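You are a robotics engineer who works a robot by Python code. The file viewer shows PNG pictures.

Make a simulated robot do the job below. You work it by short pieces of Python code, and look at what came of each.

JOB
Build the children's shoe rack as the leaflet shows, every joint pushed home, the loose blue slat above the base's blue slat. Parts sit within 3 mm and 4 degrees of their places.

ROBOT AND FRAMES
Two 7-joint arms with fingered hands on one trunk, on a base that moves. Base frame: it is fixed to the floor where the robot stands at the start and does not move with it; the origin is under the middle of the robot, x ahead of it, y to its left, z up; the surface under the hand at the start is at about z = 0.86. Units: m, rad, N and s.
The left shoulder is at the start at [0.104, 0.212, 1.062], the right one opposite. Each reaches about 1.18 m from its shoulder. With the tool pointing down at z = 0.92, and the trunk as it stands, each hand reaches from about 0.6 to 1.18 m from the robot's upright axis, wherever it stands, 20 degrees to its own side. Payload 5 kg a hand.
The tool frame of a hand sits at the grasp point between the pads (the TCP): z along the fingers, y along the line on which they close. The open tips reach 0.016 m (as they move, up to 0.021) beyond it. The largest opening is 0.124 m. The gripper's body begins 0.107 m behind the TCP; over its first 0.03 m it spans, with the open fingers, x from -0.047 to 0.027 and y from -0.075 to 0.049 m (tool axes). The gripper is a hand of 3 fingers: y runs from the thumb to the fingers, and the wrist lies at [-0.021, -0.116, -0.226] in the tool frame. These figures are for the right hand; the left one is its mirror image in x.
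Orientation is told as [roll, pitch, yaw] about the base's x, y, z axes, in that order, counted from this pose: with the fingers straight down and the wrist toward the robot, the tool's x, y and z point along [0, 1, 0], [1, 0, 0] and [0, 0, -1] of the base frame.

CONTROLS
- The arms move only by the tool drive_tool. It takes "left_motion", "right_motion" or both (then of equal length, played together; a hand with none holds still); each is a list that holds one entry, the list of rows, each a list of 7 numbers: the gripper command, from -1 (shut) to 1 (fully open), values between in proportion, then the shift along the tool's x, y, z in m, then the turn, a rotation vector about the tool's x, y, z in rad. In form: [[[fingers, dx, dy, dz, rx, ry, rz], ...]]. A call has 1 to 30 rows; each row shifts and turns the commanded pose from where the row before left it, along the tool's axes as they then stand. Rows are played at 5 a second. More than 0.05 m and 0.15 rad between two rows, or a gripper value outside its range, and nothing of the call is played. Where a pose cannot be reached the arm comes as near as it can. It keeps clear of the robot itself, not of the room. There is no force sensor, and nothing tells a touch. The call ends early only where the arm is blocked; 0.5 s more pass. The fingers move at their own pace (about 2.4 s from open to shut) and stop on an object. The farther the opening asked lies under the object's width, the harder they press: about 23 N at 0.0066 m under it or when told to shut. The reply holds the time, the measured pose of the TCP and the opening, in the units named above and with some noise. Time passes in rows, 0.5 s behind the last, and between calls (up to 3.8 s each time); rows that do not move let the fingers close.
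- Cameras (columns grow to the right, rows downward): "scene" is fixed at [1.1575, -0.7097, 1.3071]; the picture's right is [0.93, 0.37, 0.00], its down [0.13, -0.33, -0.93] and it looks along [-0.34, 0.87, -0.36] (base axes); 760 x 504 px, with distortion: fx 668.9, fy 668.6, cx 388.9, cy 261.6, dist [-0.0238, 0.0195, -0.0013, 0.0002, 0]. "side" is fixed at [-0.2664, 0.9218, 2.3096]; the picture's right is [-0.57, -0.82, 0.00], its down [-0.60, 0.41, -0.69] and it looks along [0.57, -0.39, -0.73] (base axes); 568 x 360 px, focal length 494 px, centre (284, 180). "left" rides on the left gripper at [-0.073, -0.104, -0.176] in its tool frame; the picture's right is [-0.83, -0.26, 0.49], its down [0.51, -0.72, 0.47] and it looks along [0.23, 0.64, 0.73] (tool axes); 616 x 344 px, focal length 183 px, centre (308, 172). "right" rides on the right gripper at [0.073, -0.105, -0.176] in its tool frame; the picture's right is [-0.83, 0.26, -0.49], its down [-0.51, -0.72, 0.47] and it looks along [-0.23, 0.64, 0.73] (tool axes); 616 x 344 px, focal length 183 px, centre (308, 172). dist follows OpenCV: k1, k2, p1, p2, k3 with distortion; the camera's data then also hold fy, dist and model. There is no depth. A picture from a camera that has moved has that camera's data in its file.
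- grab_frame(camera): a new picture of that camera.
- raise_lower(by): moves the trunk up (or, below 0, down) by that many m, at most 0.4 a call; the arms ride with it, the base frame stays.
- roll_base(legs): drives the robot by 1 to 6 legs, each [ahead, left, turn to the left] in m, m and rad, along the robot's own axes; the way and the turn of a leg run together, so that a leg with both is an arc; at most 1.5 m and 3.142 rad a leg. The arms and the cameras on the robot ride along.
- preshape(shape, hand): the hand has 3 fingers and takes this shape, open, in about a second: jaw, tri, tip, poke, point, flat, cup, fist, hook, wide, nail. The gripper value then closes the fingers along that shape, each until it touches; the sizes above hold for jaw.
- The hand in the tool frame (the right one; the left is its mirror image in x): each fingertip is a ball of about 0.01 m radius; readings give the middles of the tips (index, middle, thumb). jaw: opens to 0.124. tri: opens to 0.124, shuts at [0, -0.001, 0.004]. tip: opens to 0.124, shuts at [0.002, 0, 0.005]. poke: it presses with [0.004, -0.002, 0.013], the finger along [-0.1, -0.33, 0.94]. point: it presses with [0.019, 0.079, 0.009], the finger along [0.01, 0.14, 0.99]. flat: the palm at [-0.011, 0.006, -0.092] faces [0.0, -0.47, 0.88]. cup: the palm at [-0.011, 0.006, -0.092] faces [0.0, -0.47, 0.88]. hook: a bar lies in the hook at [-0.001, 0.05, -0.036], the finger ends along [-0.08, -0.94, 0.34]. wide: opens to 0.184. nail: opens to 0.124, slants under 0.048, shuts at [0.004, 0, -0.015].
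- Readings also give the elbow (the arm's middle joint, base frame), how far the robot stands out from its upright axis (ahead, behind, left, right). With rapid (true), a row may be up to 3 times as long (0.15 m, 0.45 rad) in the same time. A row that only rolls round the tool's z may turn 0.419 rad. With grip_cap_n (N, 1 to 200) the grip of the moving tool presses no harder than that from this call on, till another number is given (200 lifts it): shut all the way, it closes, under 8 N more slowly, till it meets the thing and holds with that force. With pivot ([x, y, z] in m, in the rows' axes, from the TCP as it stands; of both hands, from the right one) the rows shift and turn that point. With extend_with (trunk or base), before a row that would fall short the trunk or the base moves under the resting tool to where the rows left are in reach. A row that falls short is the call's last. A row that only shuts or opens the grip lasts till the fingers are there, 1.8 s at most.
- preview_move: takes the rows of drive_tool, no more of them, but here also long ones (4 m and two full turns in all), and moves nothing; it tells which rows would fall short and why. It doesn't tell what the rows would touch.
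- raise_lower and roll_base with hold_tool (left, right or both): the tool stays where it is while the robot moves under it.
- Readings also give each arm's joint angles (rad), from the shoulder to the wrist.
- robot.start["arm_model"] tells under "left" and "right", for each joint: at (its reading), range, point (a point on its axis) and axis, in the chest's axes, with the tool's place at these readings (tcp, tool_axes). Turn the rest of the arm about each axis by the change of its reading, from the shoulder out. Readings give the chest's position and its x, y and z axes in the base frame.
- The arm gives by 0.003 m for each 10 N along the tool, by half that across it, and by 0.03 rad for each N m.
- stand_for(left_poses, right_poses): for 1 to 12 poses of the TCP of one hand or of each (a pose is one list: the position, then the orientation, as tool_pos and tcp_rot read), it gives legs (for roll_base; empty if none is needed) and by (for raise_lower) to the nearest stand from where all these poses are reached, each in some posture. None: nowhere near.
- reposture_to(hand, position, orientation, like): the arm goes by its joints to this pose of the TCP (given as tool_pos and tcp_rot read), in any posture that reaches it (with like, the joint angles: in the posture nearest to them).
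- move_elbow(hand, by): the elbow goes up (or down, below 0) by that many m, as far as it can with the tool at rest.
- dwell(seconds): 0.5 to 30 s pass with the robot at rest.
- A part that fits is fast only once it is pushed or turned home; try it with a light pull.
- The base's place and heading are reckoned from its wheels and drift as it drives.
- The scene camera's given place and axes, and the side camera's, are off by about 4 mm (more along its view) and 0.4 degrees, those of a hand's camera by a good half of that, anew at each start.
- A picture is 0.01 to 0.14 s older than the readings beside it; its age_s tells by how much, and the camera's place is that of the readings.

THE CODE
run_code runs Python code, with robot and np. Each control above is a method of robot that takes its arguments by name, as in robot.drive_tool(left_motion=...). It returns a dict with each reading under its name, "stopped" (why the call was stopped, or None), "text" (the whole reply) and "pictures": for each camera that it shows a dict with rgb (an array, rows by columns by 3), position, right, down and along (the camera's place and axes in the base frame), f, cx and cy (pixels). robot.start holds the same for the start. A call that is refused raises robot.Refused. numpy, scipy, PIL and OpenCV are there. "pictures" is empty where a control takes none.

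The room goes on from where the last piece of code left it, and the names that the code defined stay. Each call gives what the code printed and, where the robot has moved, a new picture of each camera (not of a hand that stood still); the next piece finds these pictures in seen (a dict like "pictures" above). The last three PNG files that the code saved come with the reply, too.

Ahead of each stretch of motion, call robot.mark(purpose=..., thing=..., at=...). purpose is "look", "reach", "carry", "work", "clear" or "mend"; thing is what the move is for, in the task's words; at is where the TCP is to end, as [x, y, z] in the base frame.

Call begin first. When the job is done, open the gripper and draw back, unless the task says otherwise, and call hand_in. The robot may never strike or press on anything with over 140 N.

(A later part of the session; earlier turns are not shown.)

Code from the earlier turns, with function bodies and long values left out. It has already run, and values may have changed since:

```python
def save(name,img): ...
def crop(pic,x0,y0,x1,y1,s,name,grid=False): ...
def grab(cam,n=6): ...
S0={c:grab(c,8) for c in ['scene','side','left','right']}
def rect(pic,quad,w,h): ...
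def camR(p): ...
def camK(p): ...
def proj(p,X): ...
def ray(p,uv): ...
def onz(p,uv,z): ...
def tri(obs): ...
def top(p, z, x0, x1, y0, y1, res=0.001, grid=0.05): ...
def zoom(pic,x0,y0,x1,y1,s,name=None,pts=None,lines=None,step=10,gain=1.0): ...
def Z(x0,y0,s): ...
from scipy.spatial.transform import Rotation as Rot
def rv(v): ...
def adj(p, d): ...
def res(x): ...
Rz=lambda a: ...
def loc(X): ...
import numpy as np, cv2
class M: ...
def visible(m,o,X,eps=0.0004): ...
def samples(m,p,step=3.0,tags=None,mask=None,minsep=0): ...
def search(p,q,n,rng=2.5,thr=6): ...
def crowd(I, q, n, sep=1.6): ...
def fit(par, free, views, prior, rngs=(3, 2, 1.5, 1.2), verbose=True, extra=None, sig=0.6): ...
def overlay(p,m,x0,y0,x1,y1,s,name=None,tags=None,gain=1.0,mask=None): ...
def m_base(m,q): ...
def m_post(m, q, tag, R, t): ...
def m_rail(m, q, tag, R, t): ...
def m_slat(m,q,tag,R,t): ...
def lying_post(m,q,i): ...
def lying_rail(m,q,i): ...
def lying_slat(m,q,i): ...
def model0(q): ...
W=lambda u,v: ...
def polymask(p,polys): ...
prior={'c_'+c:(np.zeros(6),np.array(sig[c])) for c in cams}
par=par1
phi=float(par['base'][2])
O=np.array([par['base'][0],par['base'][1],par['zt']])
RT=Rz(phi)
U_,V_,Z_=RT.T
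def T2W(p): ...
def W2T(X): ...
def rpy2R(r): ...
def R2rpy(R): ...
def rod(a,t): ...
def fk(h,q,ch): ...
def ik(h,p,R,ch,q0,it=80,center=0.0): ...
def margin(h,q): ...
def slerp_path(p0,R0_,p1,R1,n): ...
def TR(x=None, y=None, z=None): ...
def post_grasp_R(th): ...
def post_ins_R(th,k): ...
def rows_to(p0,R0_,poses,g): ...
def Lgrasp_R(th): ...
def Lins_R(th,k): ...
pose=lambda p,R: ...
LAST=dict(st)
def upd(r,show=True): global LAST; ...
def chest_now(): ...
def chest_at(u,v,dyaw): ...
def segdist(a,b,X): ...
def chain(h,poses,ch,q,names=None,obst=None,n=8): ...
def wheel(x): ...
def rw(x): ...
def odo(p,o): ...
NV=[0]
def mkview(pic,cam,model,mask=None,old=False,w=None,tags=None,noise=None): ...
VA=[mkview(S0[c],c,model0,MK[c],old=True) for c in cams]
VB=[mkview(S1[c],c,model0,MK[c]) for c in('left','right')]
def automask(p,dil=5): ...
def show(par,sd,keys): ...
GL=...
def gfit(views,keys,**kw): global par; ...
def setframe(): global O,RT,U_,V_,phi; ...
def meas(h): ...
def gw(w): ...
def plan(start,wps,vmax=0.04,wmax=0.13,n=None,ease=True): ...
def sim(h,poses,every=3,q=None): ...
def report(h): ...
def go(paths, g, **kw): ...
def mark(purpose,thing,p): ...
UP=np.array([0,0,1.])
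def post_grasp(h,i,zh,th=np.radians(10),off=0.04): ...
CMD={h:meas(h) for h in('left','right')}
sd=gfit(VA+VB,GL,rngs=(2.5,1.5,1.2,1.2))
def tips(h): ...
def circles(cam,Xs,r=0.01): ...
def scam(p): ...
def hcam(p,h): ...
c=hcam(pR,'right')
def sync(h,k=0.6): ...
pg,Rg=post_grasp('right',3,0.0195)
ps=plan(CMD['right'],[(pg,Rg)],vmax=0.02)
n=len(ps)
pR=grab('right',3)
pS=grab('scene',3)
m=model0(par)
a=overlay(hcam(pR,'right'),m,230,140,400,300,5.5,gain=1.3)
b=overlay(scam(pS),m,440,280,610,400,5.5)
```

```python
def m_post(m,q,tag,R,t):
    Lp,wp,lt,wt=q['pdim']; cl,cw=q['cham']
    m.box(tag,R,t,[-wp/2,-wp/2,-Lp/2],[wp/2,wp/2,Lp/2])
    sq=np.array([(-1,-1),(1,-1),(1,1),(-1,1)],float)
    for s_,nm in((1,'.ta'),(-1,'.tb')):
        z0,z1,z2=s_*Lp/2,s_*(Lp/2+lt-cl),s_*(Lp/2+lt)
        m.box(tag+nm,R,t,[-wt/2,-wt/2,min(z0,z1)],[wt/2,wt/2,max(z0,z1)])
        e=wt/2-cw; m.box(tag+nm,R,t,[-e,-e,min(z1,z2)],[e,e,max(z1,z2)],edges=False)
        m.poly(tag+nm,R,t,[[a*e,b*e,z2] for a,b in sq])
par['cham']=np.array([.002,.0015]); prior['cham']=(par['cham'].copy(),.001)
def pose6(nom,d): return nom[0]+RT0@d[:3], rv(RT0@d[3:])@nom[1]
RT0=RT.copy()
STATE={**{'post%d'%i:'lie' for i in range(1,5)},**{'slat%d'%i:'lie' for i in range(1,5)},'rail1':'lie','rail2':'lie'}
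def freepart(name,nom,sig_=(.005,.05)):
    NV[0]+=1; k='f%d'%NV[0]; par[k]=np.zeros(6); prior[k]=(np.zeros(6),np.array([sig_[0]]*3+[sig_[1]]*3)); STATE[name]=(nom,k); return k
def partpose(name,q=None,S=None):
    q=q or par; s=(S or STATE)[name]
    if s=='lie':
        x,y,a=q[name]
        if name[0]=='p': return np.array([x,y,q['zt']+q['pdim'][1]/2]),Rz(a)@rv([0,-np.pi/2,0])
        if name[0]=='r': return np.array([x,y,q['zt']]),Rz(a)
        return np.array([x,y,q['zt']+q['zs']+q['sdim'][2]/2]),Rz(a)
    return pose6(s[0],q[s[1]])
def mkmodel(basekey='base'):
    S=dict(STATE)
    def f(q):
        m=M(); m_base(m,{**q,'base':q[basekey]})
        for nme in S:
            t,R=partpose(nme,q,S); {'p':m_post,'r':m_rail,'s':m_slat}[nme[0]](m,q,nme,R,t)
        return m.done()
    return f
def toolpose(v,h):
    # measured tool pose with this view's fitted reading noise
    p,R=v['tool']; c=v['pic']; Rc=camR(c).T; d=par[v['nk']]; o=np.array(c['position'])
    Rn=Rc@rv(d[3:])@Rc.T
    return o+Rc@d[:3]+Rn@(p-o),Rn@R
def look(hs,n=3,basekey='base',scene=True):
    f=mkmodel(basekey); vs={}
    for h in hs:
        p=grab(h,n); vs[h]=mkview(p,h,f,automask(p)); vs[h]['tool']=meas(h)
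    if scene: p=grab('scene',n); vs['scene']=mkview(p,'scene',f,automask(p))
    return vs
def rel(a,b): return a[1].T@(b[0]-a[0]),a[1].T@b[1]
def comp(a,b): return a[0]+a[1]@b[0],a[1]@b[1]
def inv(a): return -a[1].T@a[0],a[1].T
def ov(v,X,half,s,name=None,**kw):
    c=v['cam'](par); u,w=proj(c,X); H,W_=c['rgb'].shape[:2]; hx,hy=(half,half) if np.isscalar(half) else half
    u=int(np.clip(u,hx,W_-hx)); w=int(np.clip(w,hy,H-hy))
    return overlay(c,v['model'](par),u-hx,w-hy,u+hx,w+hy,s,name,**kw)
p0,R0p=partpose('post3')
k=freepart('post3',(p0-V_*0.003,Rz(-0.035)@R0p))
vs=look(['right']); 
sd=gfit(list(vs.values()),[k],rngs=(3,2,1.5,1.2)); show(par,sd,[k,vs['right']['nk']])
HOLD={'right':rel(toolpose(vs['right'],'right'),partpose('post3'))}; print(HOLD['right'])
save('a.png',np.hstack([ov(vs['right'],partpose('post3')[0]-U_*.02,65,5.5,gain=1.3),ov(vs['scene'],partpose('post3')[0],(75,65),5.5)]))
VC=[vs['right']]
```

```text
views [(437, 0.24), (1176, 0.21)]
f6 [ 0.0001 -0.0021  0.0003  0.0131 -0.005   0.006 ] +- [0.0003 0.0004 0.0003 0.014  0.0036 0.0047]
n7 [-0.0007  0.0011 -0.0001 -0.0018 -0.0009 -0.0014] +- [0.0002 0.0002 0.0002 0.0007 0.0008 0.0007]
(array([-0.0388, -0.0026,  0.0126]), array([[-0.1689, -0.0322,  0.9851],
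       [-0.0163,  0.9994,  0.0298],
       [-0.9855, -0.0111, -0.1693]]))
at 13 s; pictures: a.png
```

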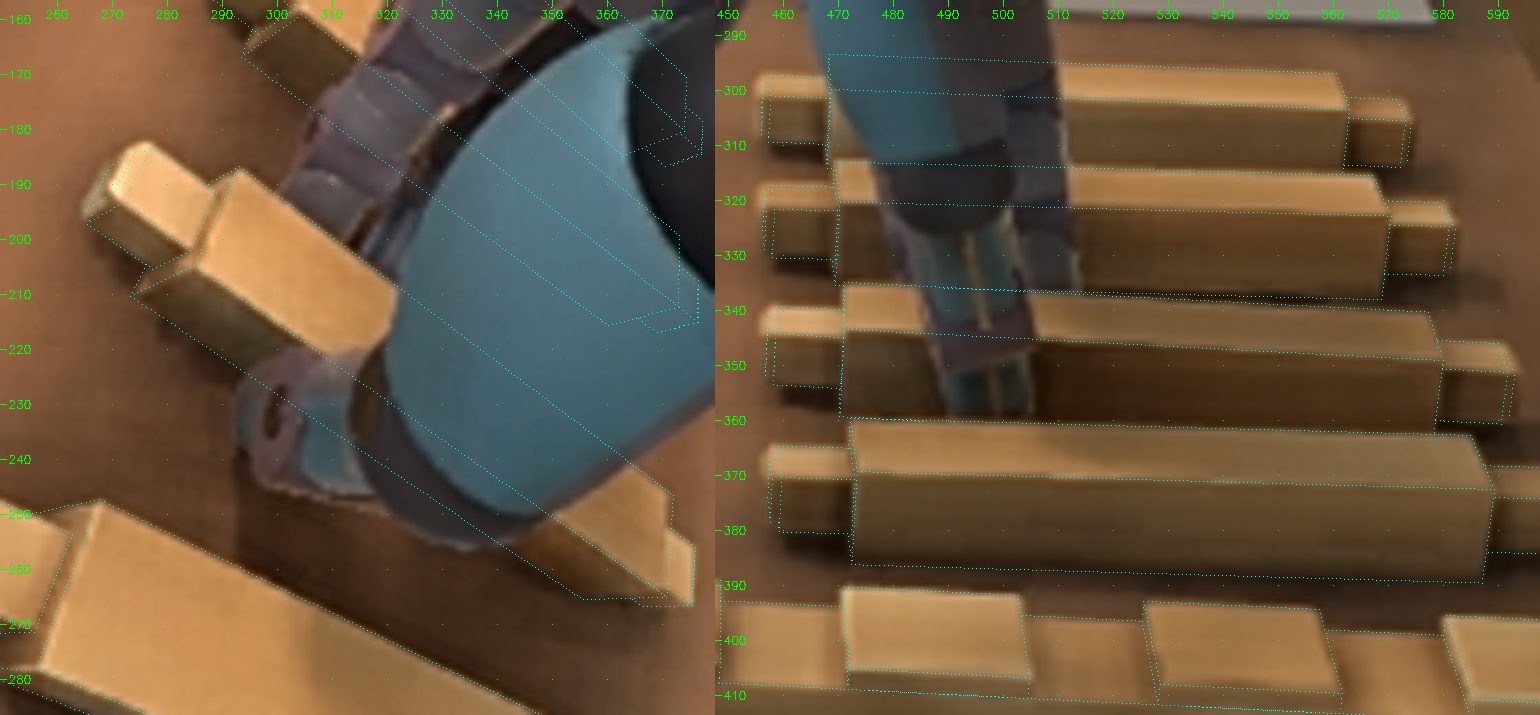

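```python
HOLES={'RN':(-1,-1),'RF':(1,-1),'LN':(-1,1),'LF':(1,1)}
def post_home(h,hole,dz=0):
    Lr,wr,hr,Dr,dh,sh=par['bdim']; su,sv=HOLES[hole]
    Rl=np.array([[0,-1,0],[1,0,0],[0,0,1.]]).T if h=='right' else np.array([[0,1,0],[-1,0,0],[0,0,1.]]).T
    return T2W([su*dh,sv*Dr/2,hr+par['pdim'][0]/2+dz]),RT@Rl
def tool_for(h,partp): return comp(partp,inv(HOLD[h]))
def slerp(Ra,Rb,s): return Ra@rv(s*Rot.from_matrix(Ra.T@Rb).as_rotvec())
def carry_post(h,hole,hover=0.030):
    p0,Ra=CMD[h]; p1,Rb=tool_for(h,post_home(h,hole,hover))
    mid=(p0+p1)/2; mid[2]=p1[2]+0.04
    return plan(CMD[h],[(p0+UP*0.045,Ra),(mid,slerp(Ra,Rb,0.55)),(p1+UP*0.035+(p0-p1)*[.02,.02,0],Rb),(p1,Rb)],vmax=0.035,wmax=0.12)
sync('right',0.4)
ps=carry_post('right','RN'); sim('right',ps,2)
print([round(float(W2T(comp(comp(a,HOLD['right']),(np.array([0,0,-.088]),np.eye(3)))[0])[2]),3) for a in ps])
print(robot.preview_move(right_motion=[rows_to(*CMD['right'],ps,-1)])['text'])
```

```text
1 tcp [0.225 0.074 0.061] e0.000 q [ 1.71  0.42 -1.14  1.26  1.58 -1.19 -0.94] m0.81 dq0.03 elb [-0.14 -0.31  0.23] wr [ 0.21 -0.04  0.29] d [0.07 0.08 0.36 0.29]
3 tcp [0.207 0.056 0.124] e0.000 q [ 1.74  0.48 -1.08  1.33  1.66 -1.24 -0.81] m0.77 dq0.09 elb [-0.15 -0.34  0.24] wr [ 0.2  -0.08  0.34] d [0.11 0.11 0.39 0.34]
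5 tcp [0.178 0.029 0.161] e0.000 q [ 1.7   0.58 -1.    1.42  1.76 -1.22 -0.63] m0.79 dq0.09 elb [-0.17 -0.38  0.24] wr [ 0.18 -0.13  0.36] d [0.14 0.13 0.43 0.38]
7 tcp [0.148 0.001 0.185] e0.000 q [ 1.64  0.68 -0.94  1.51  1.85 -1.17 -0.46] m0.84 dq0.09 elb [-0.21 -0.42  0.23] wr [ 0.15 -0.19  0.36] d [0.16 0.15 0.46 0.42]
9 tcp [ 0.118 -0.028  0.202] e0.000 q [ 1.56  0.78 -0.87  1.61  1.94 -1.08 -0.29] m0.90 dq0.08 elb [-0.25 -0.46  0.21] wr [ 0.11 -0.24  0.34] d [0.17 0.16 0.49 0.46]
11 tcp [ 0.087 -0.058  0.21 ] e0.000 q [ 1.45  0.9  -0.81  1.72  2.04 -0.97 -0.15] m0.80 dq0.07 elb [-0.3 -0.5  0.2] wr [ 0.07 -0.28  0.32] d [0.19 0.17 0.51 0.49]
13 tcp [ 0.055 -0.088  0.21 ] e0.000 q [ 1.31  1.03 -0.75  1.82  2.14 -0.82 -0.04] m0.69 dq0.07 elb [-0.36 -0.54  0.2 ] wr [ 0.02 -0.33  0.29] d [0.19 0.18 0.53 0.53]
15 tcp [ 0.024 -0.117  0.21 ] e0.000 q [ 1.15  1.16 -0.68  1.92  2.28 -0.66  0.03] m0.58 dq0.09 elb [-0.42 -0.57  0.21] wr [-0.03 -0.36  0.27] d [0.19 0.21 0.55 0.56]
17 tcp [-0.009 -0.148  0.209] e0.000 q [ 0.92  1.3  -0.56  2.02  2.5  -0.5   0.01] m0.36 dq0.13 elb [-0.48 -0.6   0.24] wr [-0.09 -0.39  0.24] d [0.21 0.26 0.58 0.6 ]
19 tcp [-0.05  -0.187  0.206] e0.000 q [ 0.29  1.41 -0.04  2.12  2.86 -0.39 -0.16] m0.00 dq0.44 elb [-0.55 -0.61  0.28] wr [-0.16 -0.41  0.22] d [0.25 0.32 0.61 0.65]
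21 tcp [-0.06  -0.196  0.17 ] e0.000 q [ 0.19  1.36  0.    2.1   2.85 -0.42 -0.22] m0.01 dq0.02 elb [-0.57 -0.61  0.26] wr [-0.17 -0.42  0.18] d [0.26 0.33 0.62 0.66]
[0.028, 0.056, 0.087, 0.107, 0.118, 0.123, 0.126, 0.127, 0.126, 0.124, 0.12, 0.115, 0.107, 0.1, 0.094, 0.089, 0.085, 0.082, 0.08, 0.077, 0.056, 0.042]
every row is in reach
right fingertips at the last pose, as now bent (base frame): [[0.822, -0.247, 1.049], [0.824, -0.251, 1.025], [0.785, -0.261, 1.04]]
at 13 s; pictures: scene, side
```

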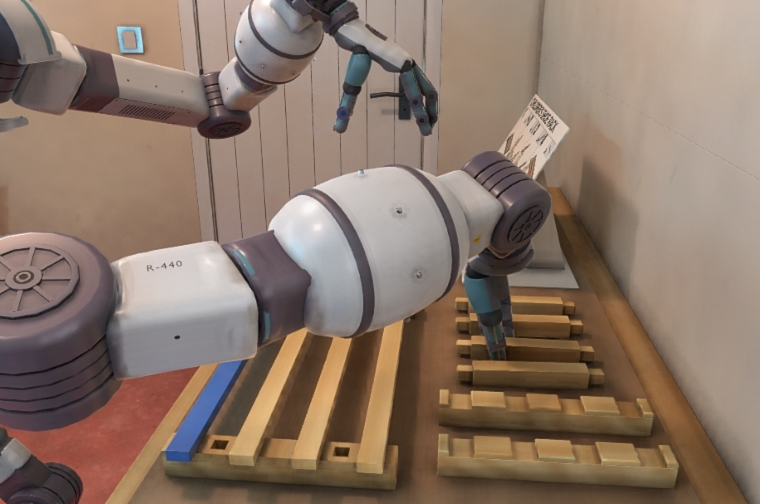

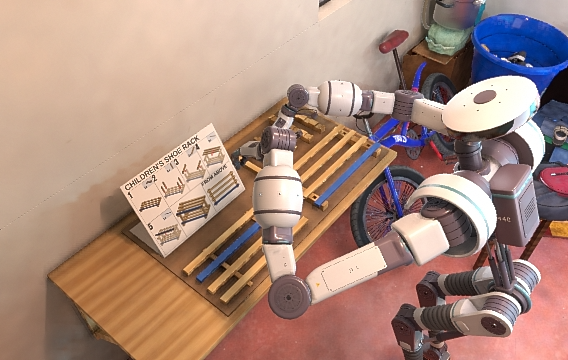

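```python
mark('carry','post',tool_for('right',post_home('right','RN'))[0])
r=go({'right':ps},{'right':-1}); print(LAST['right_fingertips'],LAST['chest position'])
k=freepart('post3',comp(meas('right'),HOLD['right']))
vs=look(['right'])
save('a.png',np.hstack([ov(vs['right'],partpose('post3')[0]-UP*.02,(70,80),5,gain=1.3),ov(vs['scene'],partpose('post3')[0],(60,100),4)]))
```

```text
["right joints allow a turn about the tool's z of: [0.175, -3.316]"]
right t 18.3 tcp(T) [ -60.6 -192.5  171.6] meas-cmd mm [-0.9  3.4  1.5] mrad [-2.6  1.8  0.1] w 0.0165 elb [-0.57 -0.6   0.24] q [ 0.19  1.31  0.03  2.1   2.71 -0.43 -0.09]
[[0.0083, 0.0161, 0.005], [-0.0154, 0.0177, 0.0055], [-0.0002, -0.0218, 0.0026]] [0.2292, -0.1515, 1.2457]
at 18 s; pictures: scene, right, side, a.png
```

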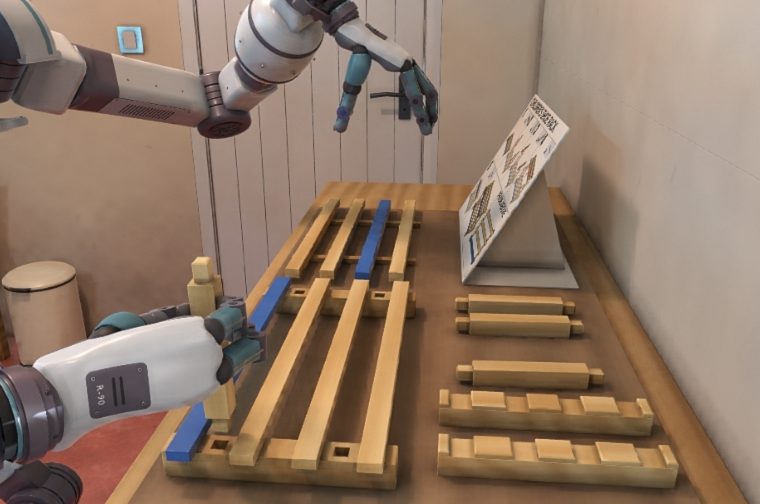

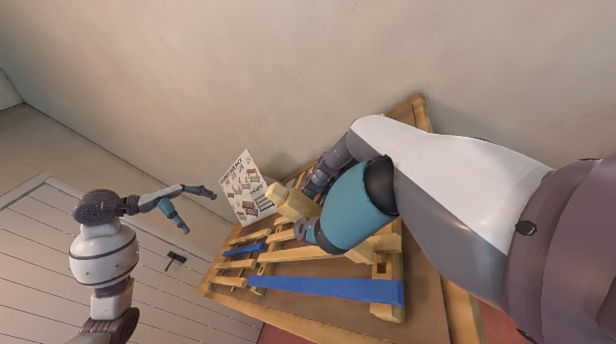

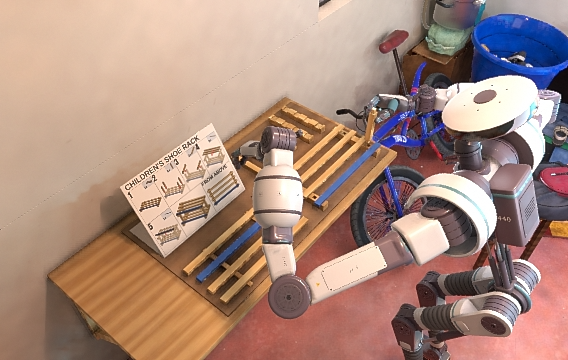

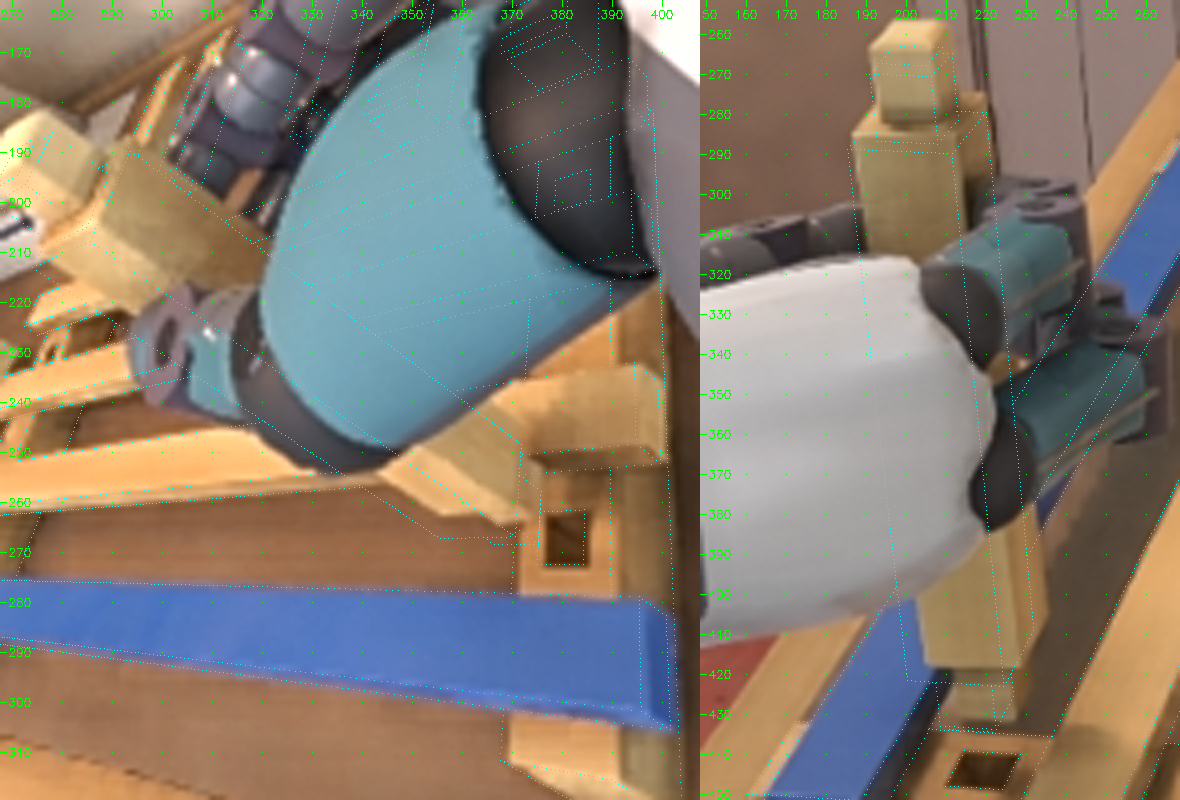

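```python
def withtags(v,tags,**kw): return {**v,'tags':tags,**kw}
STATIC=['base','post1','post2','post4','rail','slat']
VC=[withtags(VC[0],STATIC),withtags(vs['right'],STATIC)]
GL2=[g for g in GL if g!='post3']+['post3','cham']
sd=gfit(VA+VB+VC,GL2,rngs=(2.5,1.5,1.2,1.2)); show(par,sd,['base','zt','odo','c_right','c_scene','pdim','cham','bdim']+[v['nk'] for v in VC]); setframe()
par[k]=np.array([.002,0.002,.003,0,0,0])
sd=gfit(list(vs.values()),[k],rngs=(4,3,2,1.5,1.2)); show(par,sd,[k])
def err(name,target,tip=(0,0,-.088)):
    t,R=partpose(name); e=(t+R@tip-target[0]-target[1]@tip)@RT*1000
    print(name,'tip-home mm',e.round(2),'centre',((t-target[0])@RT*1000).round(2),'rot deg',np.degrees(Rot.from_matrix(R@target[1].T).as_rotvec()@RT).round(2))
err('post3',post_home('right','RN'))
print(rel(toolpose(vs['right'],'right'),partpose('post3')))
save('a.png',np.hstack([ov(vs['right'],partpose('post3')[0]-UP*.02,(70,60),6.66666,gain=1.2)[:800],ov(vs['scene'],partpose('post3')[0],(60,100),4)]))
```

```text
views [(1855, 0.21), (389, 0.12), (1137, 0.19), (814, 0.14), (1113, 0.17), (714, 0.19), (558, 0.23), (373, 0.17), (448, 0.19)]
base [ 0.8103 -0.0551  0.2858] +- [0.0004 0.0005 0.0014]
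zt 0.8691777860675982 +- [0.0006]
odo [-0.0004  0.0013  0.0013] +- [0.0006 0.0007 0.001 ]
c_right [-0.0005  0.0022  0.0036  0.0046  0.0013  0.0048] +- [0.0006 0.0005 0.0007 0.0009 0.0014 0.0014]
c_scene [ 0.0013  0.0009 -0.0023 -0.0022  0.0079 -0.0026] +- [0.0015 0.0008 0.0014 0.0006 0.0015 0.0009]
pdim [0.1401 0.0238 0.0198 0.014 ] +- [0.0004 0.0001 0.0003 0.0001]
cham [0.0019 0.0017] +- [0.0004 0.0004]
bdim [0.2303 0.0303 0.0297 0.3796 0.0611 0.0143] +- [0.0004 0.0002 0.0002 0.0006 0.0002 0.0002]
n7 [-0.0005  0.0005 -0.     -0.0011 -0.0005 -0.0009] +- [0.0003 0.0003 0.0003 0.0008 0.0009 0.0008]
n9 [-0.0001  0.0001 -0.0001 -0.0005 -0.0004 -0.    ] +- [0.0004 0.0004 0.0004 0.0009 0.0009 0.0009]
views [(510, 0.18), (1789, 0.21)]
f8 [ 0.0025 -0.0006  0.0041  0.0115 -0.0215  0.0344] +- [0.0001 0.0003 0.0002 0.003  0.0015 0.0107]
post3 tip-home mm [ 3.88  2.87 36.64] centre [ 2.16  2.06 36.61] rot deg [ 0.51 -1.13  2.01]
(array([-0.035 ,  0.0003,  0.0112]), array([[-0.1807, -0.0049,  0.9835],
       [ 0.0172,  0.9998,  0.0081],
       [-0.9834,  0.0184, -0.1806]]))
at 18 s; pictures: a.png
```

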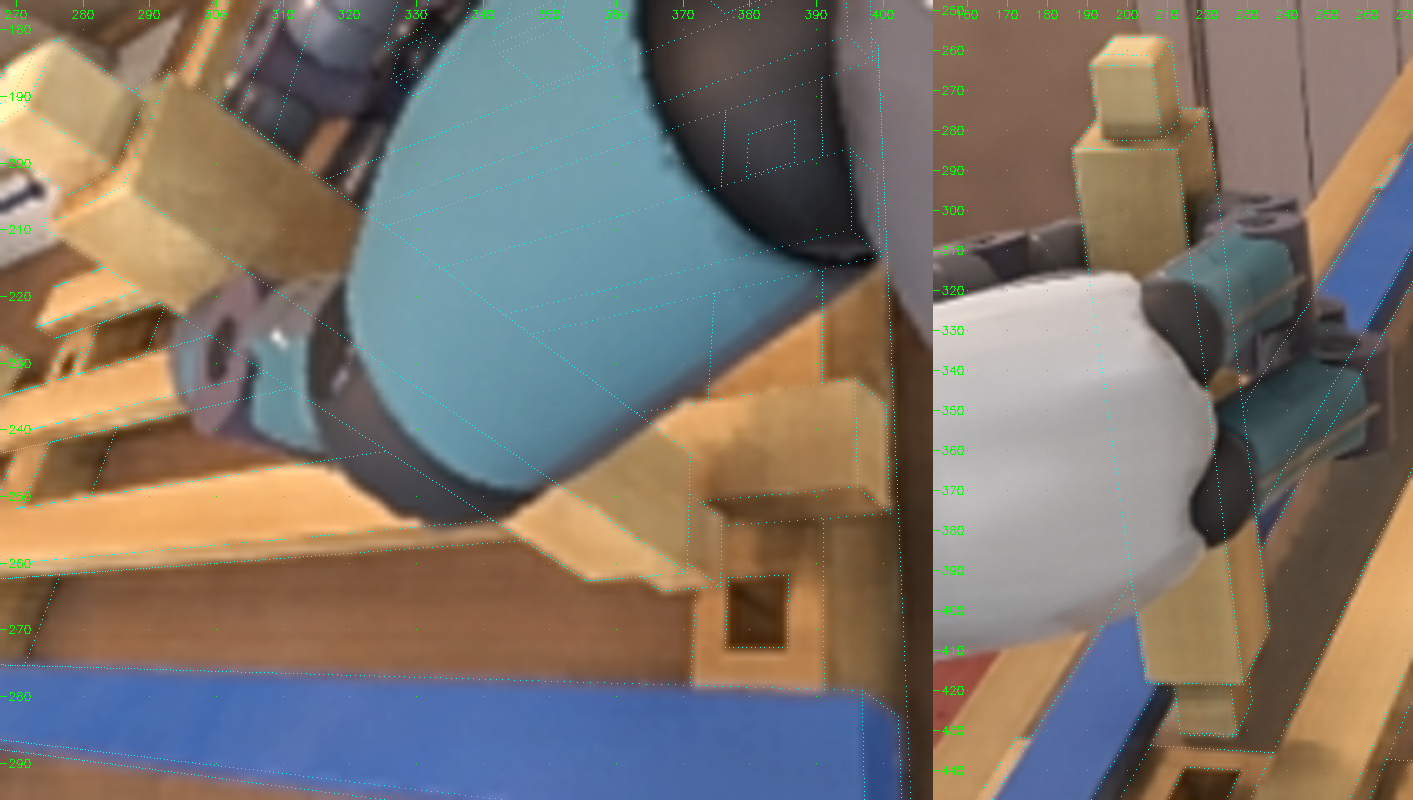

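```python
def corrected(h,name,target):
    return comp(comp(target,inv(partpose(name))),CMD[h])
def remeasure(h,name,pred,rngs=(2.5,1.5,1.2),sig_=(.003,.03),**kw):
    k=freepart(name,pred,sig_); vs=look([h],**kw)
    sd=gfit(list(vs.values()),[k],rngs=rngs); print('  moved vs pred',(par[k]*1000).round(1),'sd',(sd[k]*1000).round(1))
    HOLD[h]=rel(toolpose(vs[h],h),partpose(name)); print('  hold',(HOLD[h][0]*1000).round(1))
    return vs
def pics_post(vs,h,name,X=None):
    X=partpose(name)[0]-UP*0.06 if X is None else X
    a=ov(vs[h],X,(45,45),9,gain=1.2); b=ov(vs['scene'],X,(45,45),9)
    save('a.png',np.hstack([a,b]))
tg=post_home('right','RN',0.023)
ps=plan(CMD['right'],[corrected('right','post3',tg)],vmax=0.007)
r=go({'right':ps},{'right':-1})
vs=remeasure('right','post3',tg); err('post3',post_home('right','RN')); pics_post(vs,'right','post3')
```

```text
["right joints allow a turn about the tool's z of: [0.175, -3.316]"]
right t 19.1 tcp(T) [ -60.6 -195.   158.6] meas-cmd mm [0.1 3.  1.1] mrad [-3.7 -0.8 -4.9] w 0.0165 elb [-0.58 -0.6   0.23] q [ 0.14  1.29  0.07  2.12  2.63 -0.39 -0.03]
views [(552, 0.22), (1800, 0.21)]
  moved vs pred [ 0.1  0.8 -0.9 -4.1 -2.   0.7] sd [ 0.1  0.3  0.2  2.8  1.4 10.1]
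  hold [-35.1  -1.   12.3]
post3 tip-home mm [ 0.23  0.44 22.12] centre [ 0.06  0.8  22.12] rot deg [-0.23 -0.11  0.04]
at 19 s; pictures: scene, right, side, a.png
```

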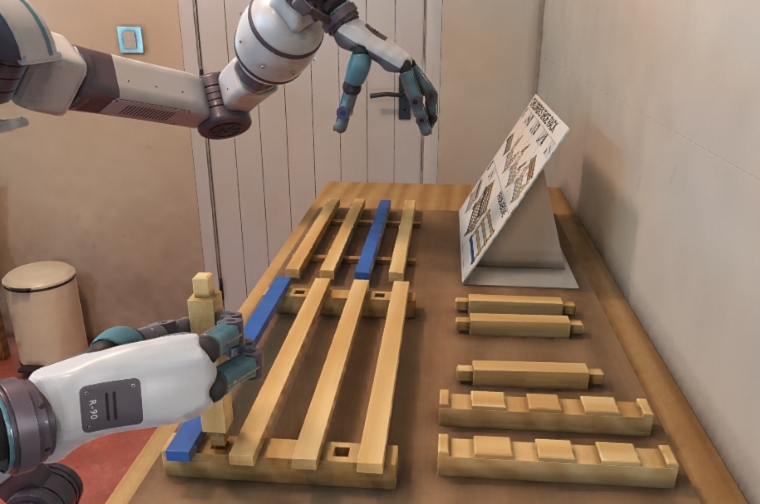

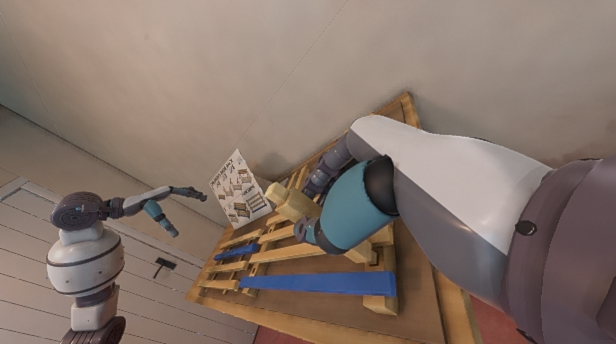

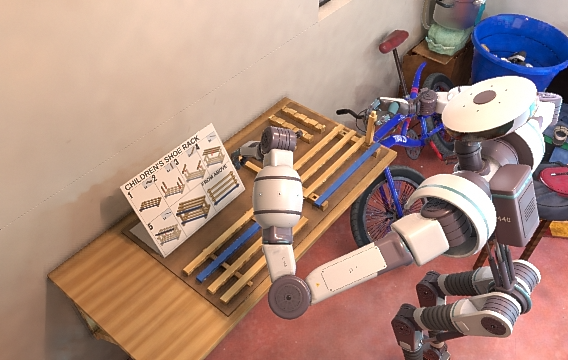

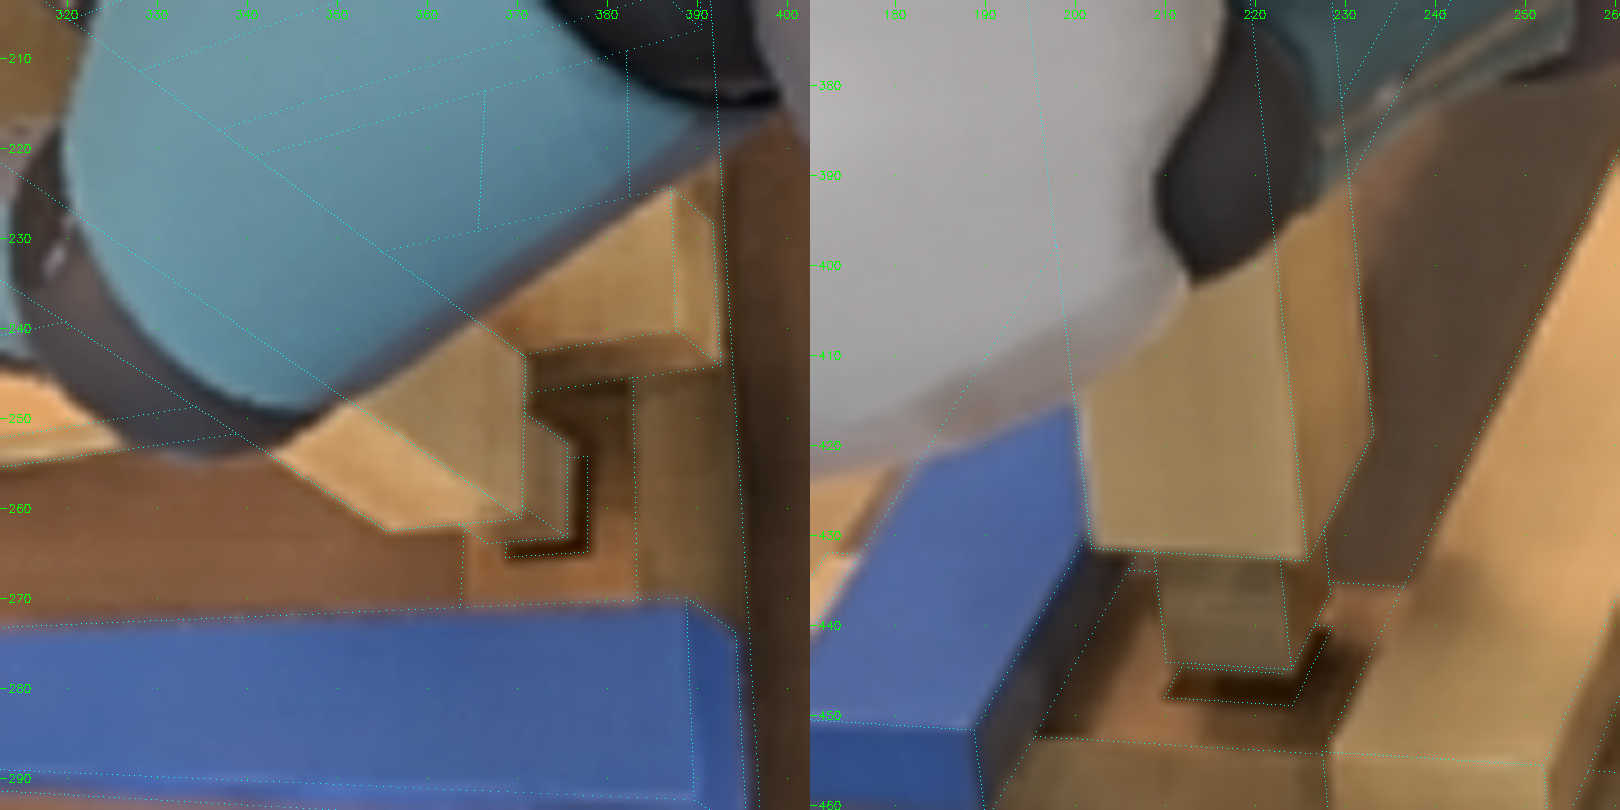

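```python
mark('work','post',tool_for('right',post_home('right','RN'))[0])
tg=post_home('right','RN',-0.002)
ps=plan(CMD['right'],[corrected('right','post3',post_home('right','RN',0.019)),corrected('right','post3',tg)],vmax=0.0045,ease=False)
r=go({'right':ps},{'right':-1}); print(LAST['right_fingertips'])
vs=remeasure('right','post3',comp(meas('right'),HOLD['right']),rngs=(4,3,2,1.5,1.2)); err('post3',post_home('right','RN')); pics_post(vs,'right','post3')
```

```text
["right joints allow a turn about the tool's z of: [2.967, -3.316]"]
right t 20.7 tcp(T) [ -61.3 -198.1  136.4] meas-cmd mm [-0.6  0.9  3. ] mrad [ 2.1 -6.  -6.1] w 0.0158 elb [-0.59 -0.58  0.17] q [ 0.18  1.16  0.06  2.09  2.42 -0.46  0.11]
[[0.0083, 0.0161, 0.005], [-0.0154, 0.0177, 0.0055], [0.0011, -0.0224, 0.0041]]
views [(573, 0.25), (1741, 0.21)]
  moved vs pred [ 0.   3.  -0.2 -3.1  6.5 -0.5] sd [ 0.2  0.3  0.2  3.1  2.  12.1]
  hold [-35.1  -1.5  14.9]
post3 tip-home mm [-0.64  1.06 -0.11] centre [-0.52  0.78 -0.11] rot deg [ 0.18  0.08 -0.12]
at 21 s; pictures: scene, right, side, a.png
```

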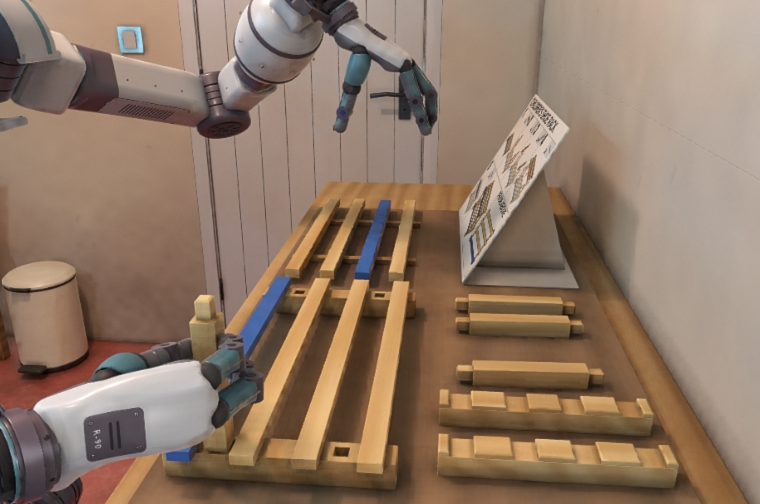

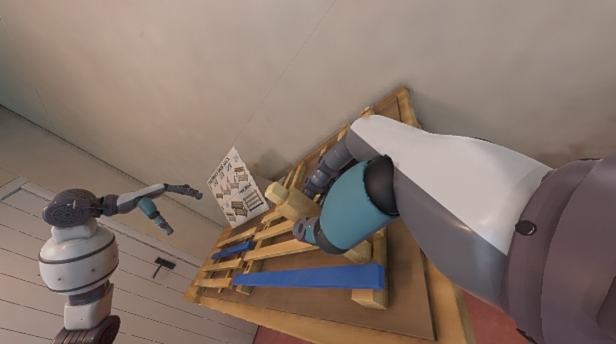

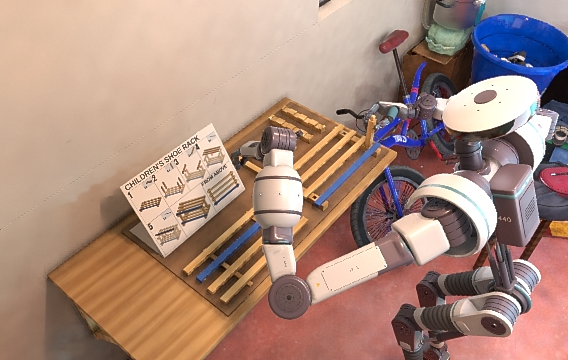

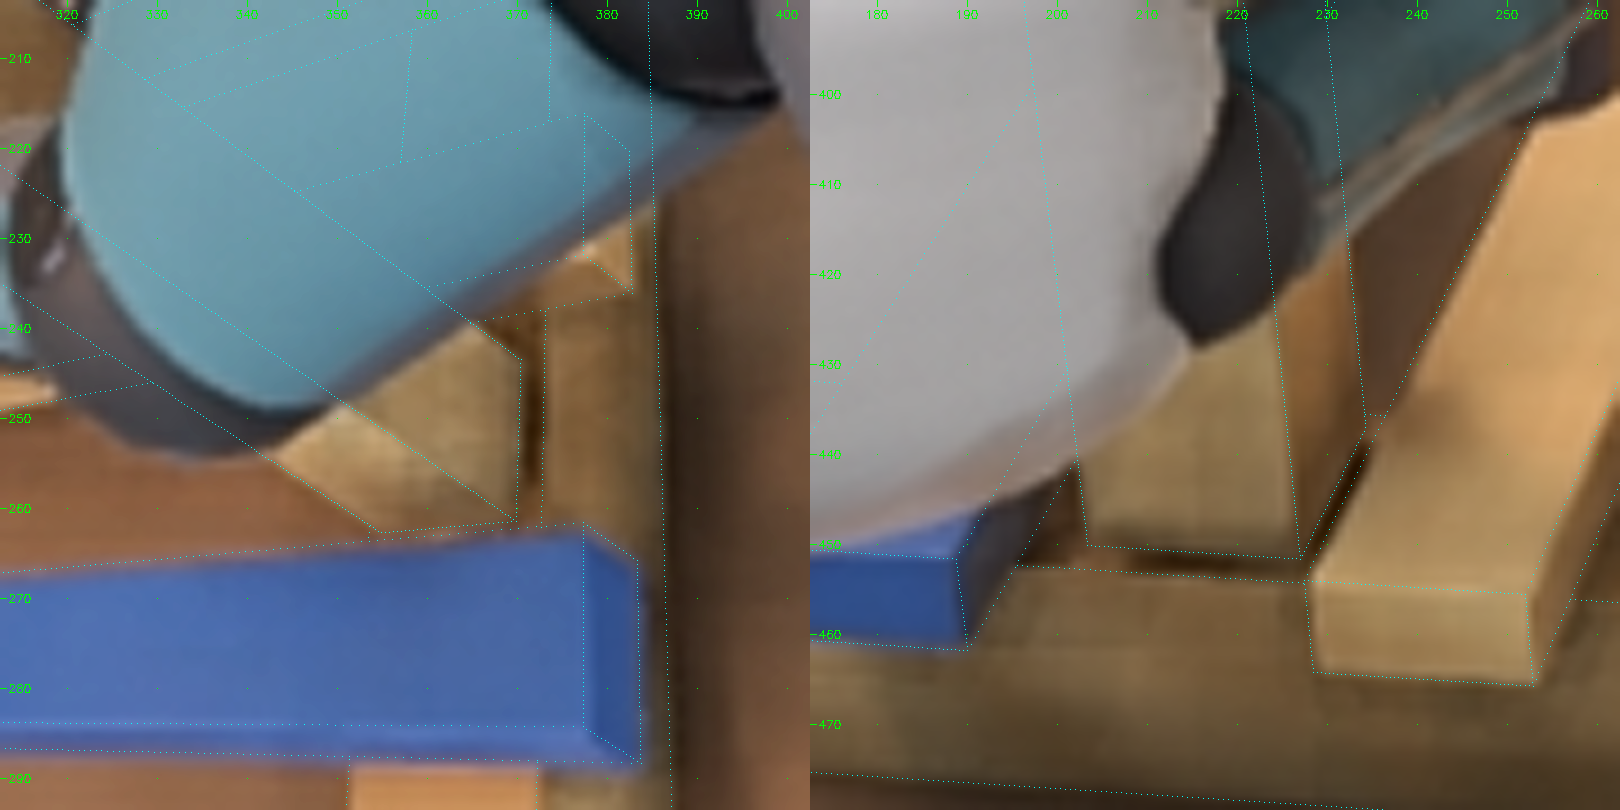

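```python
def mkview(pic,cam,model,mask=None,old=False,w=None,tags=None,noise=None,_f=mkview):
    return _f(pic,cam,model,mask,old,w,tags,noise or [.0009]*3+[.002]*3)
for kk in list(prior):
    if kk[0]=='n': prior[kk]=(np.zeros(6),np.array([.0009]*3+[.002]*3))
def dz(h,*ds): return [(CMD[h][0]+UP*d,CMD[h][1]) for d in ds]
s_seat=vs['scene']['pic']
r=go({'right':dz('right',-.0015,-.003,-.003)},{'right':-1}); print(LAST['right_fingertips'])
s_press=grab('scene',3); h_press=grab('right',3)
r=go({'right':dz('right',.003,.006,.008)},{'right':-1}); print(LAST['right_fingertips'])
s_pull=grab('scene',3); h_pull=grab('right',3)
def flow(a,b,box):
    x0,y0,x1,y1=box; g=lambda p:cv2.GaussianBlur(cv2.cvtColor(p['rgb'],cv2.COLOR_RGB2GRAY).astype(np.float32),(0,0),0.8)
    A=g(a)[y0:y1,x0:x1]; B=g(b); w=np.array([[1,0,x0],[0,1,y0]],np.float32)
    try: cc,w=cv2.findTransformECC(A,B,w,cv2.MOTION_TRANSLATION,(3,60,1e-5),None,1)
    except Exception as e: return None
    return (round(float(w[0,2]-x0),2),round(float(w[1,2]-y0),2),round(cc,3))
for nm,b in dict(posttop=(186,292,220,330),blueend=(160,455,200,480),s2end=(222,450,260,472),s4end=(350,455,402,495),Lend=(385,275,420,322),rail2=(430,425,480,480)).items():
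    print(nm,'start->seat',flow(S0['scene'],s_seat,b),'press',flow(s_seat,s_press,b),'pull',flow(s_seat,s_pull,b))
save('a.png',np.hstack([zoom(p,155,285,270,490,4.4) for p in(s_seat,s_press,s_pull)]))
```

```text
["right joints allow a turn about the tool's z of: [2.967, -3.316]"]
right t 21.4 tcp(T) [ -60.3 -197.5  133.2] meas-cmd mm [0.4 1.5 2.8] mrad [ 1.1 -7.  -6.1] w 0.0154 elb [-0.59 -0.58  0.17] q [ 0.18  1.16  0.06  2.09  2.42 -0.47  0.1 ]
[[0.0078, 0.0156, 0.0052], [-0.0145, 0.0161, 0.0053], [0.0035, -0.0226, 0.0036]]
["right joints allow a turn about the tool's z of: [0.349, -3.316]"]
right t 22.3 tcp(T) [ -60.3 -195.8  139. ] meas-cmd mm [0.4 3.2 0.6] mrad [ 1.2 -2.  -4.1] w 0.0139 elb [-0.6  -0.58  0.18] q [ 0.18  1.17  0.07  2.1   2.42 -0.46  0.12]
[[0.0086, 0.0144, 0.0056], [-0.0147, 0.0142, 0.0052], [0.0014, -0.0198, 0.0029]]
posttop start->seat None press (0.02, 0.05, 0.998) pull (1.14, -3.98, 0.949)
blueend start->seat (0.11, 0.07, 0.99) press (0.24, 0.26, 0.992) pull (0.64, -0.0, 0.998)
s2end start->seat (1.03, 0.98, 0.914) press (-0.03, -0.02, 1.0) pull (0.77, 0.07, 0.987)
s4end start->seat (0.08, -0.89, 0.974) press (-0.0, 0.01, 1.0) pull (0.63, -0.18, 0.998)
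Lend start->seat (-0.08, 0.06, 0.999) press (0.02, -0.01, 1.0) pull (0.1, -0.06, 1.0)
rail2 start->seat (-0.15, -0.11, 0.998) press (0.01, 0.02, 1.0) pull (-0.01, -0.01, 1.0)
at 22 s; pictures: scene, side, a.png
```

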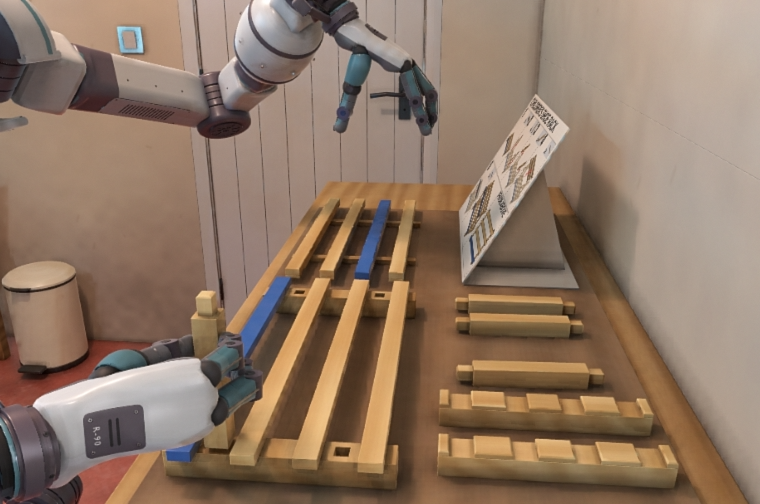

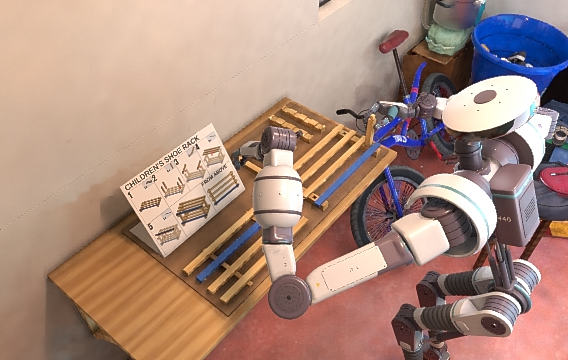

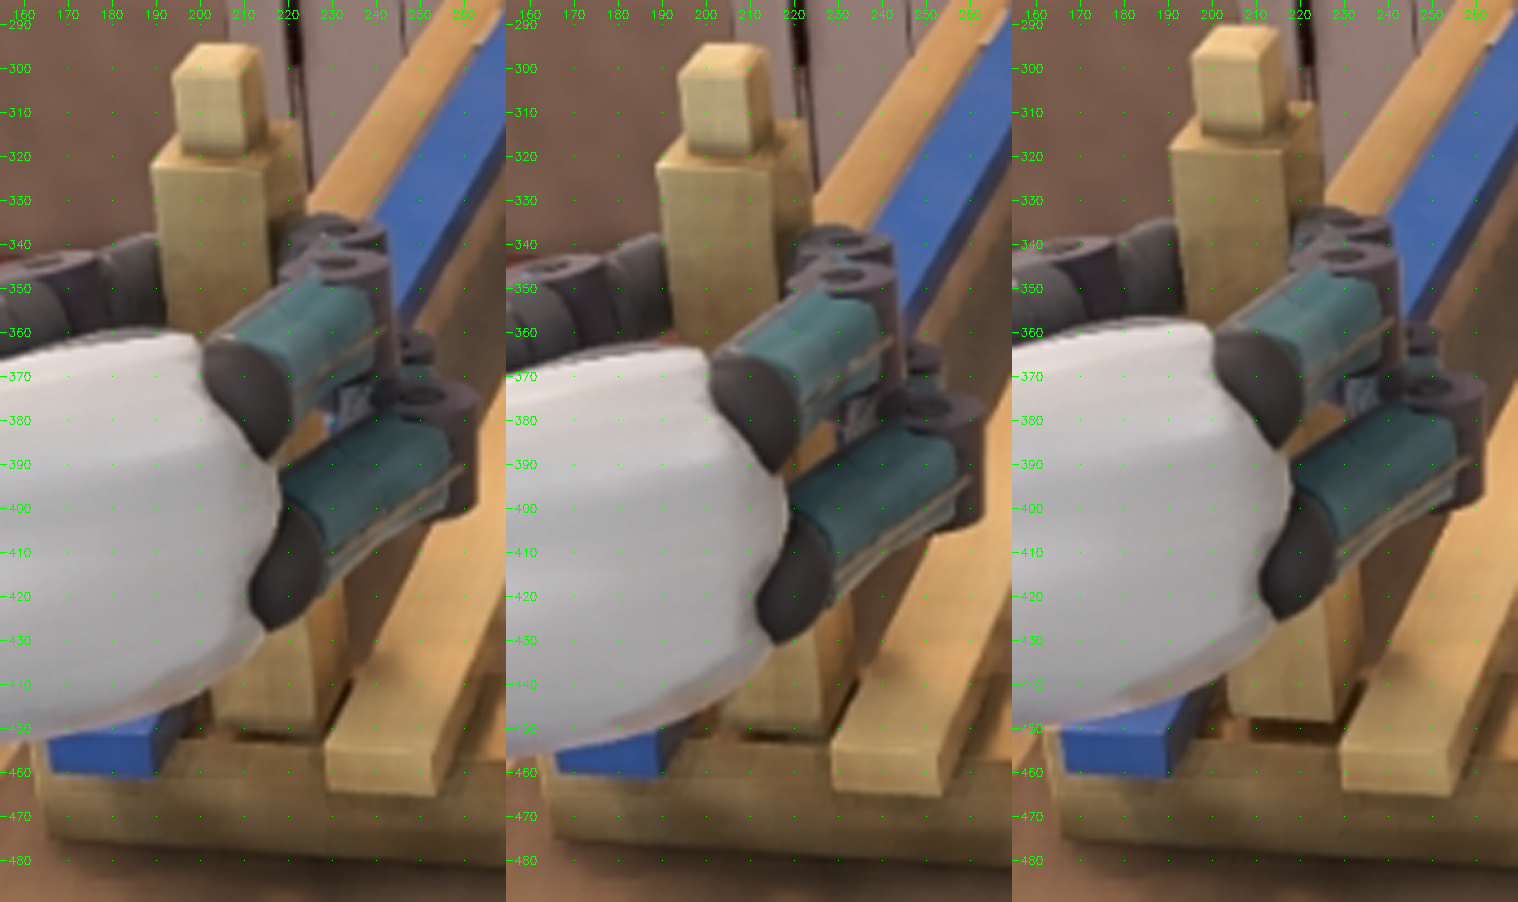

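```python
BK=['base']
def newbase(s=(.002,.002,.006)):
    NV[0]+=1; k='b%d'%NV[0]; par[k]=par[BK[-1]].copy(); prior[k]=(par[k].copy(),np.array(s)); BK.append(k); return k
def setframe():
    global phi,O,RT,U_,V_
    b=par[BK[-1]]; phi=float(b[2]); O=np.array([b[0],b[1],float(par['zt'])]); RT=Rz(phi); U_,V_,_=RT.T
def remeasure(h,name,pred,rngs=(2.5,1.5,1.2),sig_=(.003,.03),base=True,hs=None,**kw):
    k=freepart(name,pred,sig_); keys=[k]
    if base: keys.append(newbase())
    vs=look(hs or [h],basekey=BK[-1],**kw)
    sd=gfit(list(vs.values()),keys,rngs=rngs); print('  moved vs pred',(par[k]*1000).round(1),'sd',(sd[k]*1000).round(1))
    if base: setframe(); print('  base moved',((par[BK[-1]]-par[BK[-2]])*1000).round(1),'total',((par[BK[-1]]-par['base'])*1000).round(1))
    HOLD[h]=rel(toolpose(vs[h],h),partpose(name)); print('  hold',(HOLD[h][0]*1000).round(1),'noise',(par[vs[h]['nk']]*1000).round(1))
    return vs
vs=remeasure('right','post3',post_home('right','RN',0.004),rngs=(3,2,1.5,1.2)); err('post3',post_home('right','RN')); print(HOLD['right'][1])
for nm,b in dict(hand=(60,385,190,440)).items(): print(nm,'press',flow(s_seat,s_press,b),'pull',flow(s_seat,s_pull,b))
def poke_pose(h,X,yaw):
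    # yaw: direction (table frame) from the wrist to the fingers
    sx=1 if h=='right' else -1
    f=np.array([-0.1*sx,-0.33,0.94]); f/=np.linalg.norm(f); tip=np.array([0.004*sx,-0.002,0.013])
    y=np.array([0,1.,0]); y-=f*(f@y); y/=np.linalg.norm(y); A=np.array([np.cross(y,f),y,f]).T
    d=RT@[np.cos(yaw),np.sin(yaw),0]; B=np.array([np.cross(d,-UP),d,-UP]).T; R=B@A.T
    return X-R@tip,R
Xtop=T2W([-.061,-.19,.19])
for yaw in(-0.6,-0.9):
    pp=poke_pose('left',Xtop+UP*0.045,yaw)
    psL=plan(CMD['left'],[pp]); sim('left',psL,4)
print(robot.preview_move(left_motion=[rows_to(*CMD['left'],psL+[poke_pose('left',Xtop-UP*0.01,yaw)],-1)])['text'])
zoom(h_pull,250,150,420,310,6,'a.png');
```

```text
views [(562, 0.2), (1738, 0.21)]
  moved vs pred [ 1.   0.6  0.  -6.8  2.4  1.9] sd [ 0.2  0.4  0.3  3.4  1.8 10.8]
  base moved [0.2 0.3 0.8] total [0.2 0.3 0.8]
  hold [-33.5  -0.8  12. ] noise [-0.2 -0.3  0.9 -1.   0.5 -2.4]
post3 tip-home mm [ 0.38 -0.16  4.01] centre [0.59 0.44 4.01] rot deg [-0.39  0.14  0.07]
[[-0.1686 -0.0089  0.9856]
 [ 0.0235  0.9996  0.013 ]
 [-0.9854  0.0253 -0.1683]]
hand press (0.57, 3.48, 0.999) pull (-0.47, -3.13, 0.999)
3 tcp [0.024 0.272 0.249] e0.000 q [ 1.46  0.88 -0.59  2.21  0.98 -1.71  0.81] m0.30 dq0.05 elb [-0.28  0.64  0.21] wr [-0.1   0.32  0.47] d [0.58 0.6  0.3  0.35]
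7 tcp [-0.004  0.122  0.248] e0.000 q [ 1.52  0.65 -0.73  2.29  0.85 -1.73  0.91] m0.23 dq0.06 elb [-0.21  0.55  0.19] wr [-0.13  0.2   0.45] d [0.48 0.51 0.24 0.31]
11 tcp [-0.031 -0.027  0.248] e0.000 q [ 1.57  0.4  -0.89  2.26  0.69 -1.7   0.96] m0.25 dq0.06 elb [-0.15  0.44  0.18] wr [-0.16  0.08  0.44] d [0.38 0.43 0.17 0.26]
15 tcp [-0.057 -0.169  0.248] e0.000 q [ 1.6   0.17 -1.03  2.16  0.55 -1.6   0.96] m0.36 dq0.05 elb [-0.13  0.33  0.17] wr [-0.18 -0.03  0.42] d [0.31 0.37 0.11 0.21]
16 tcp [-0.06  -0.184  0.247] e0.000 q [ 1.6   0.15 -1.04  2.14  0.54 -1.59  0.95] m0.37 dq0.02 elb [-0.13  0.32  0.17] wr [-0.18 -0.04  0.42] d [0.3  0.37 0.1  0.21]
3 tcp [0.024 0.272 0.249] e0.000 q [ 1.45  0.89 -0.58  2.2   1.02 -1.67  0.75] m0.31 dq0.05 elb [-0.28  0.64  0.21] wr [-0.1   0.33  0.47] d [0.59 0.61 0.31 0.35]
7 tcp [-0.003  0.122  0.248] e0.000 q [ 1.49  0.67 -0.69  2.26  0.95 -1.63  0.77] m0.25 dq0.06 elb [-0.22  0.56  0.18] wr [-0.12  0.22  0.45] d [0.49 0.52 0.24 0.31]
11 tcp [-0.03  -0.028  0.248] e0.000 q [ 1.53  0.43 -0.82  2.23  0.85 -1.54  0.74] m0.29 dq0.06 elb [-0.17  0.46  0.17] wr [-0.13  0.11  0.44] d [0.4  0.43 0.17 0.26]
15 tcp [-0.056 -0.17   0.248] e0.000 q [ 1.55  0.22 -0.94  2.11  0.78 -1.4   0.65] m0.41 dq0.05 elb [-0.14  0.35  0.16] wr [-0.14 -0.    0.42] d [0.31 0.36 0.11 0.21]
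16 tcp [-0.058 -0.185  0.247] e0.000 q [ 1.55  0.2  -0.95  2.09  0.78 -1.38  0.64] m0.42 dq0.02 elb [-0.14  0.34  0.16] wr [-0.14 -0.01  0.42] d [0.3  0.35 0.1  0.21]
every row is in reach
left fingertips at the last pose, as now bent (base frame): [[0.858, -0.296, 1.081], [0.873, -0.276, 1.078], [0.753, -0.21, 1.035]]
at 22 s; pictures: scene, side, a.png
```

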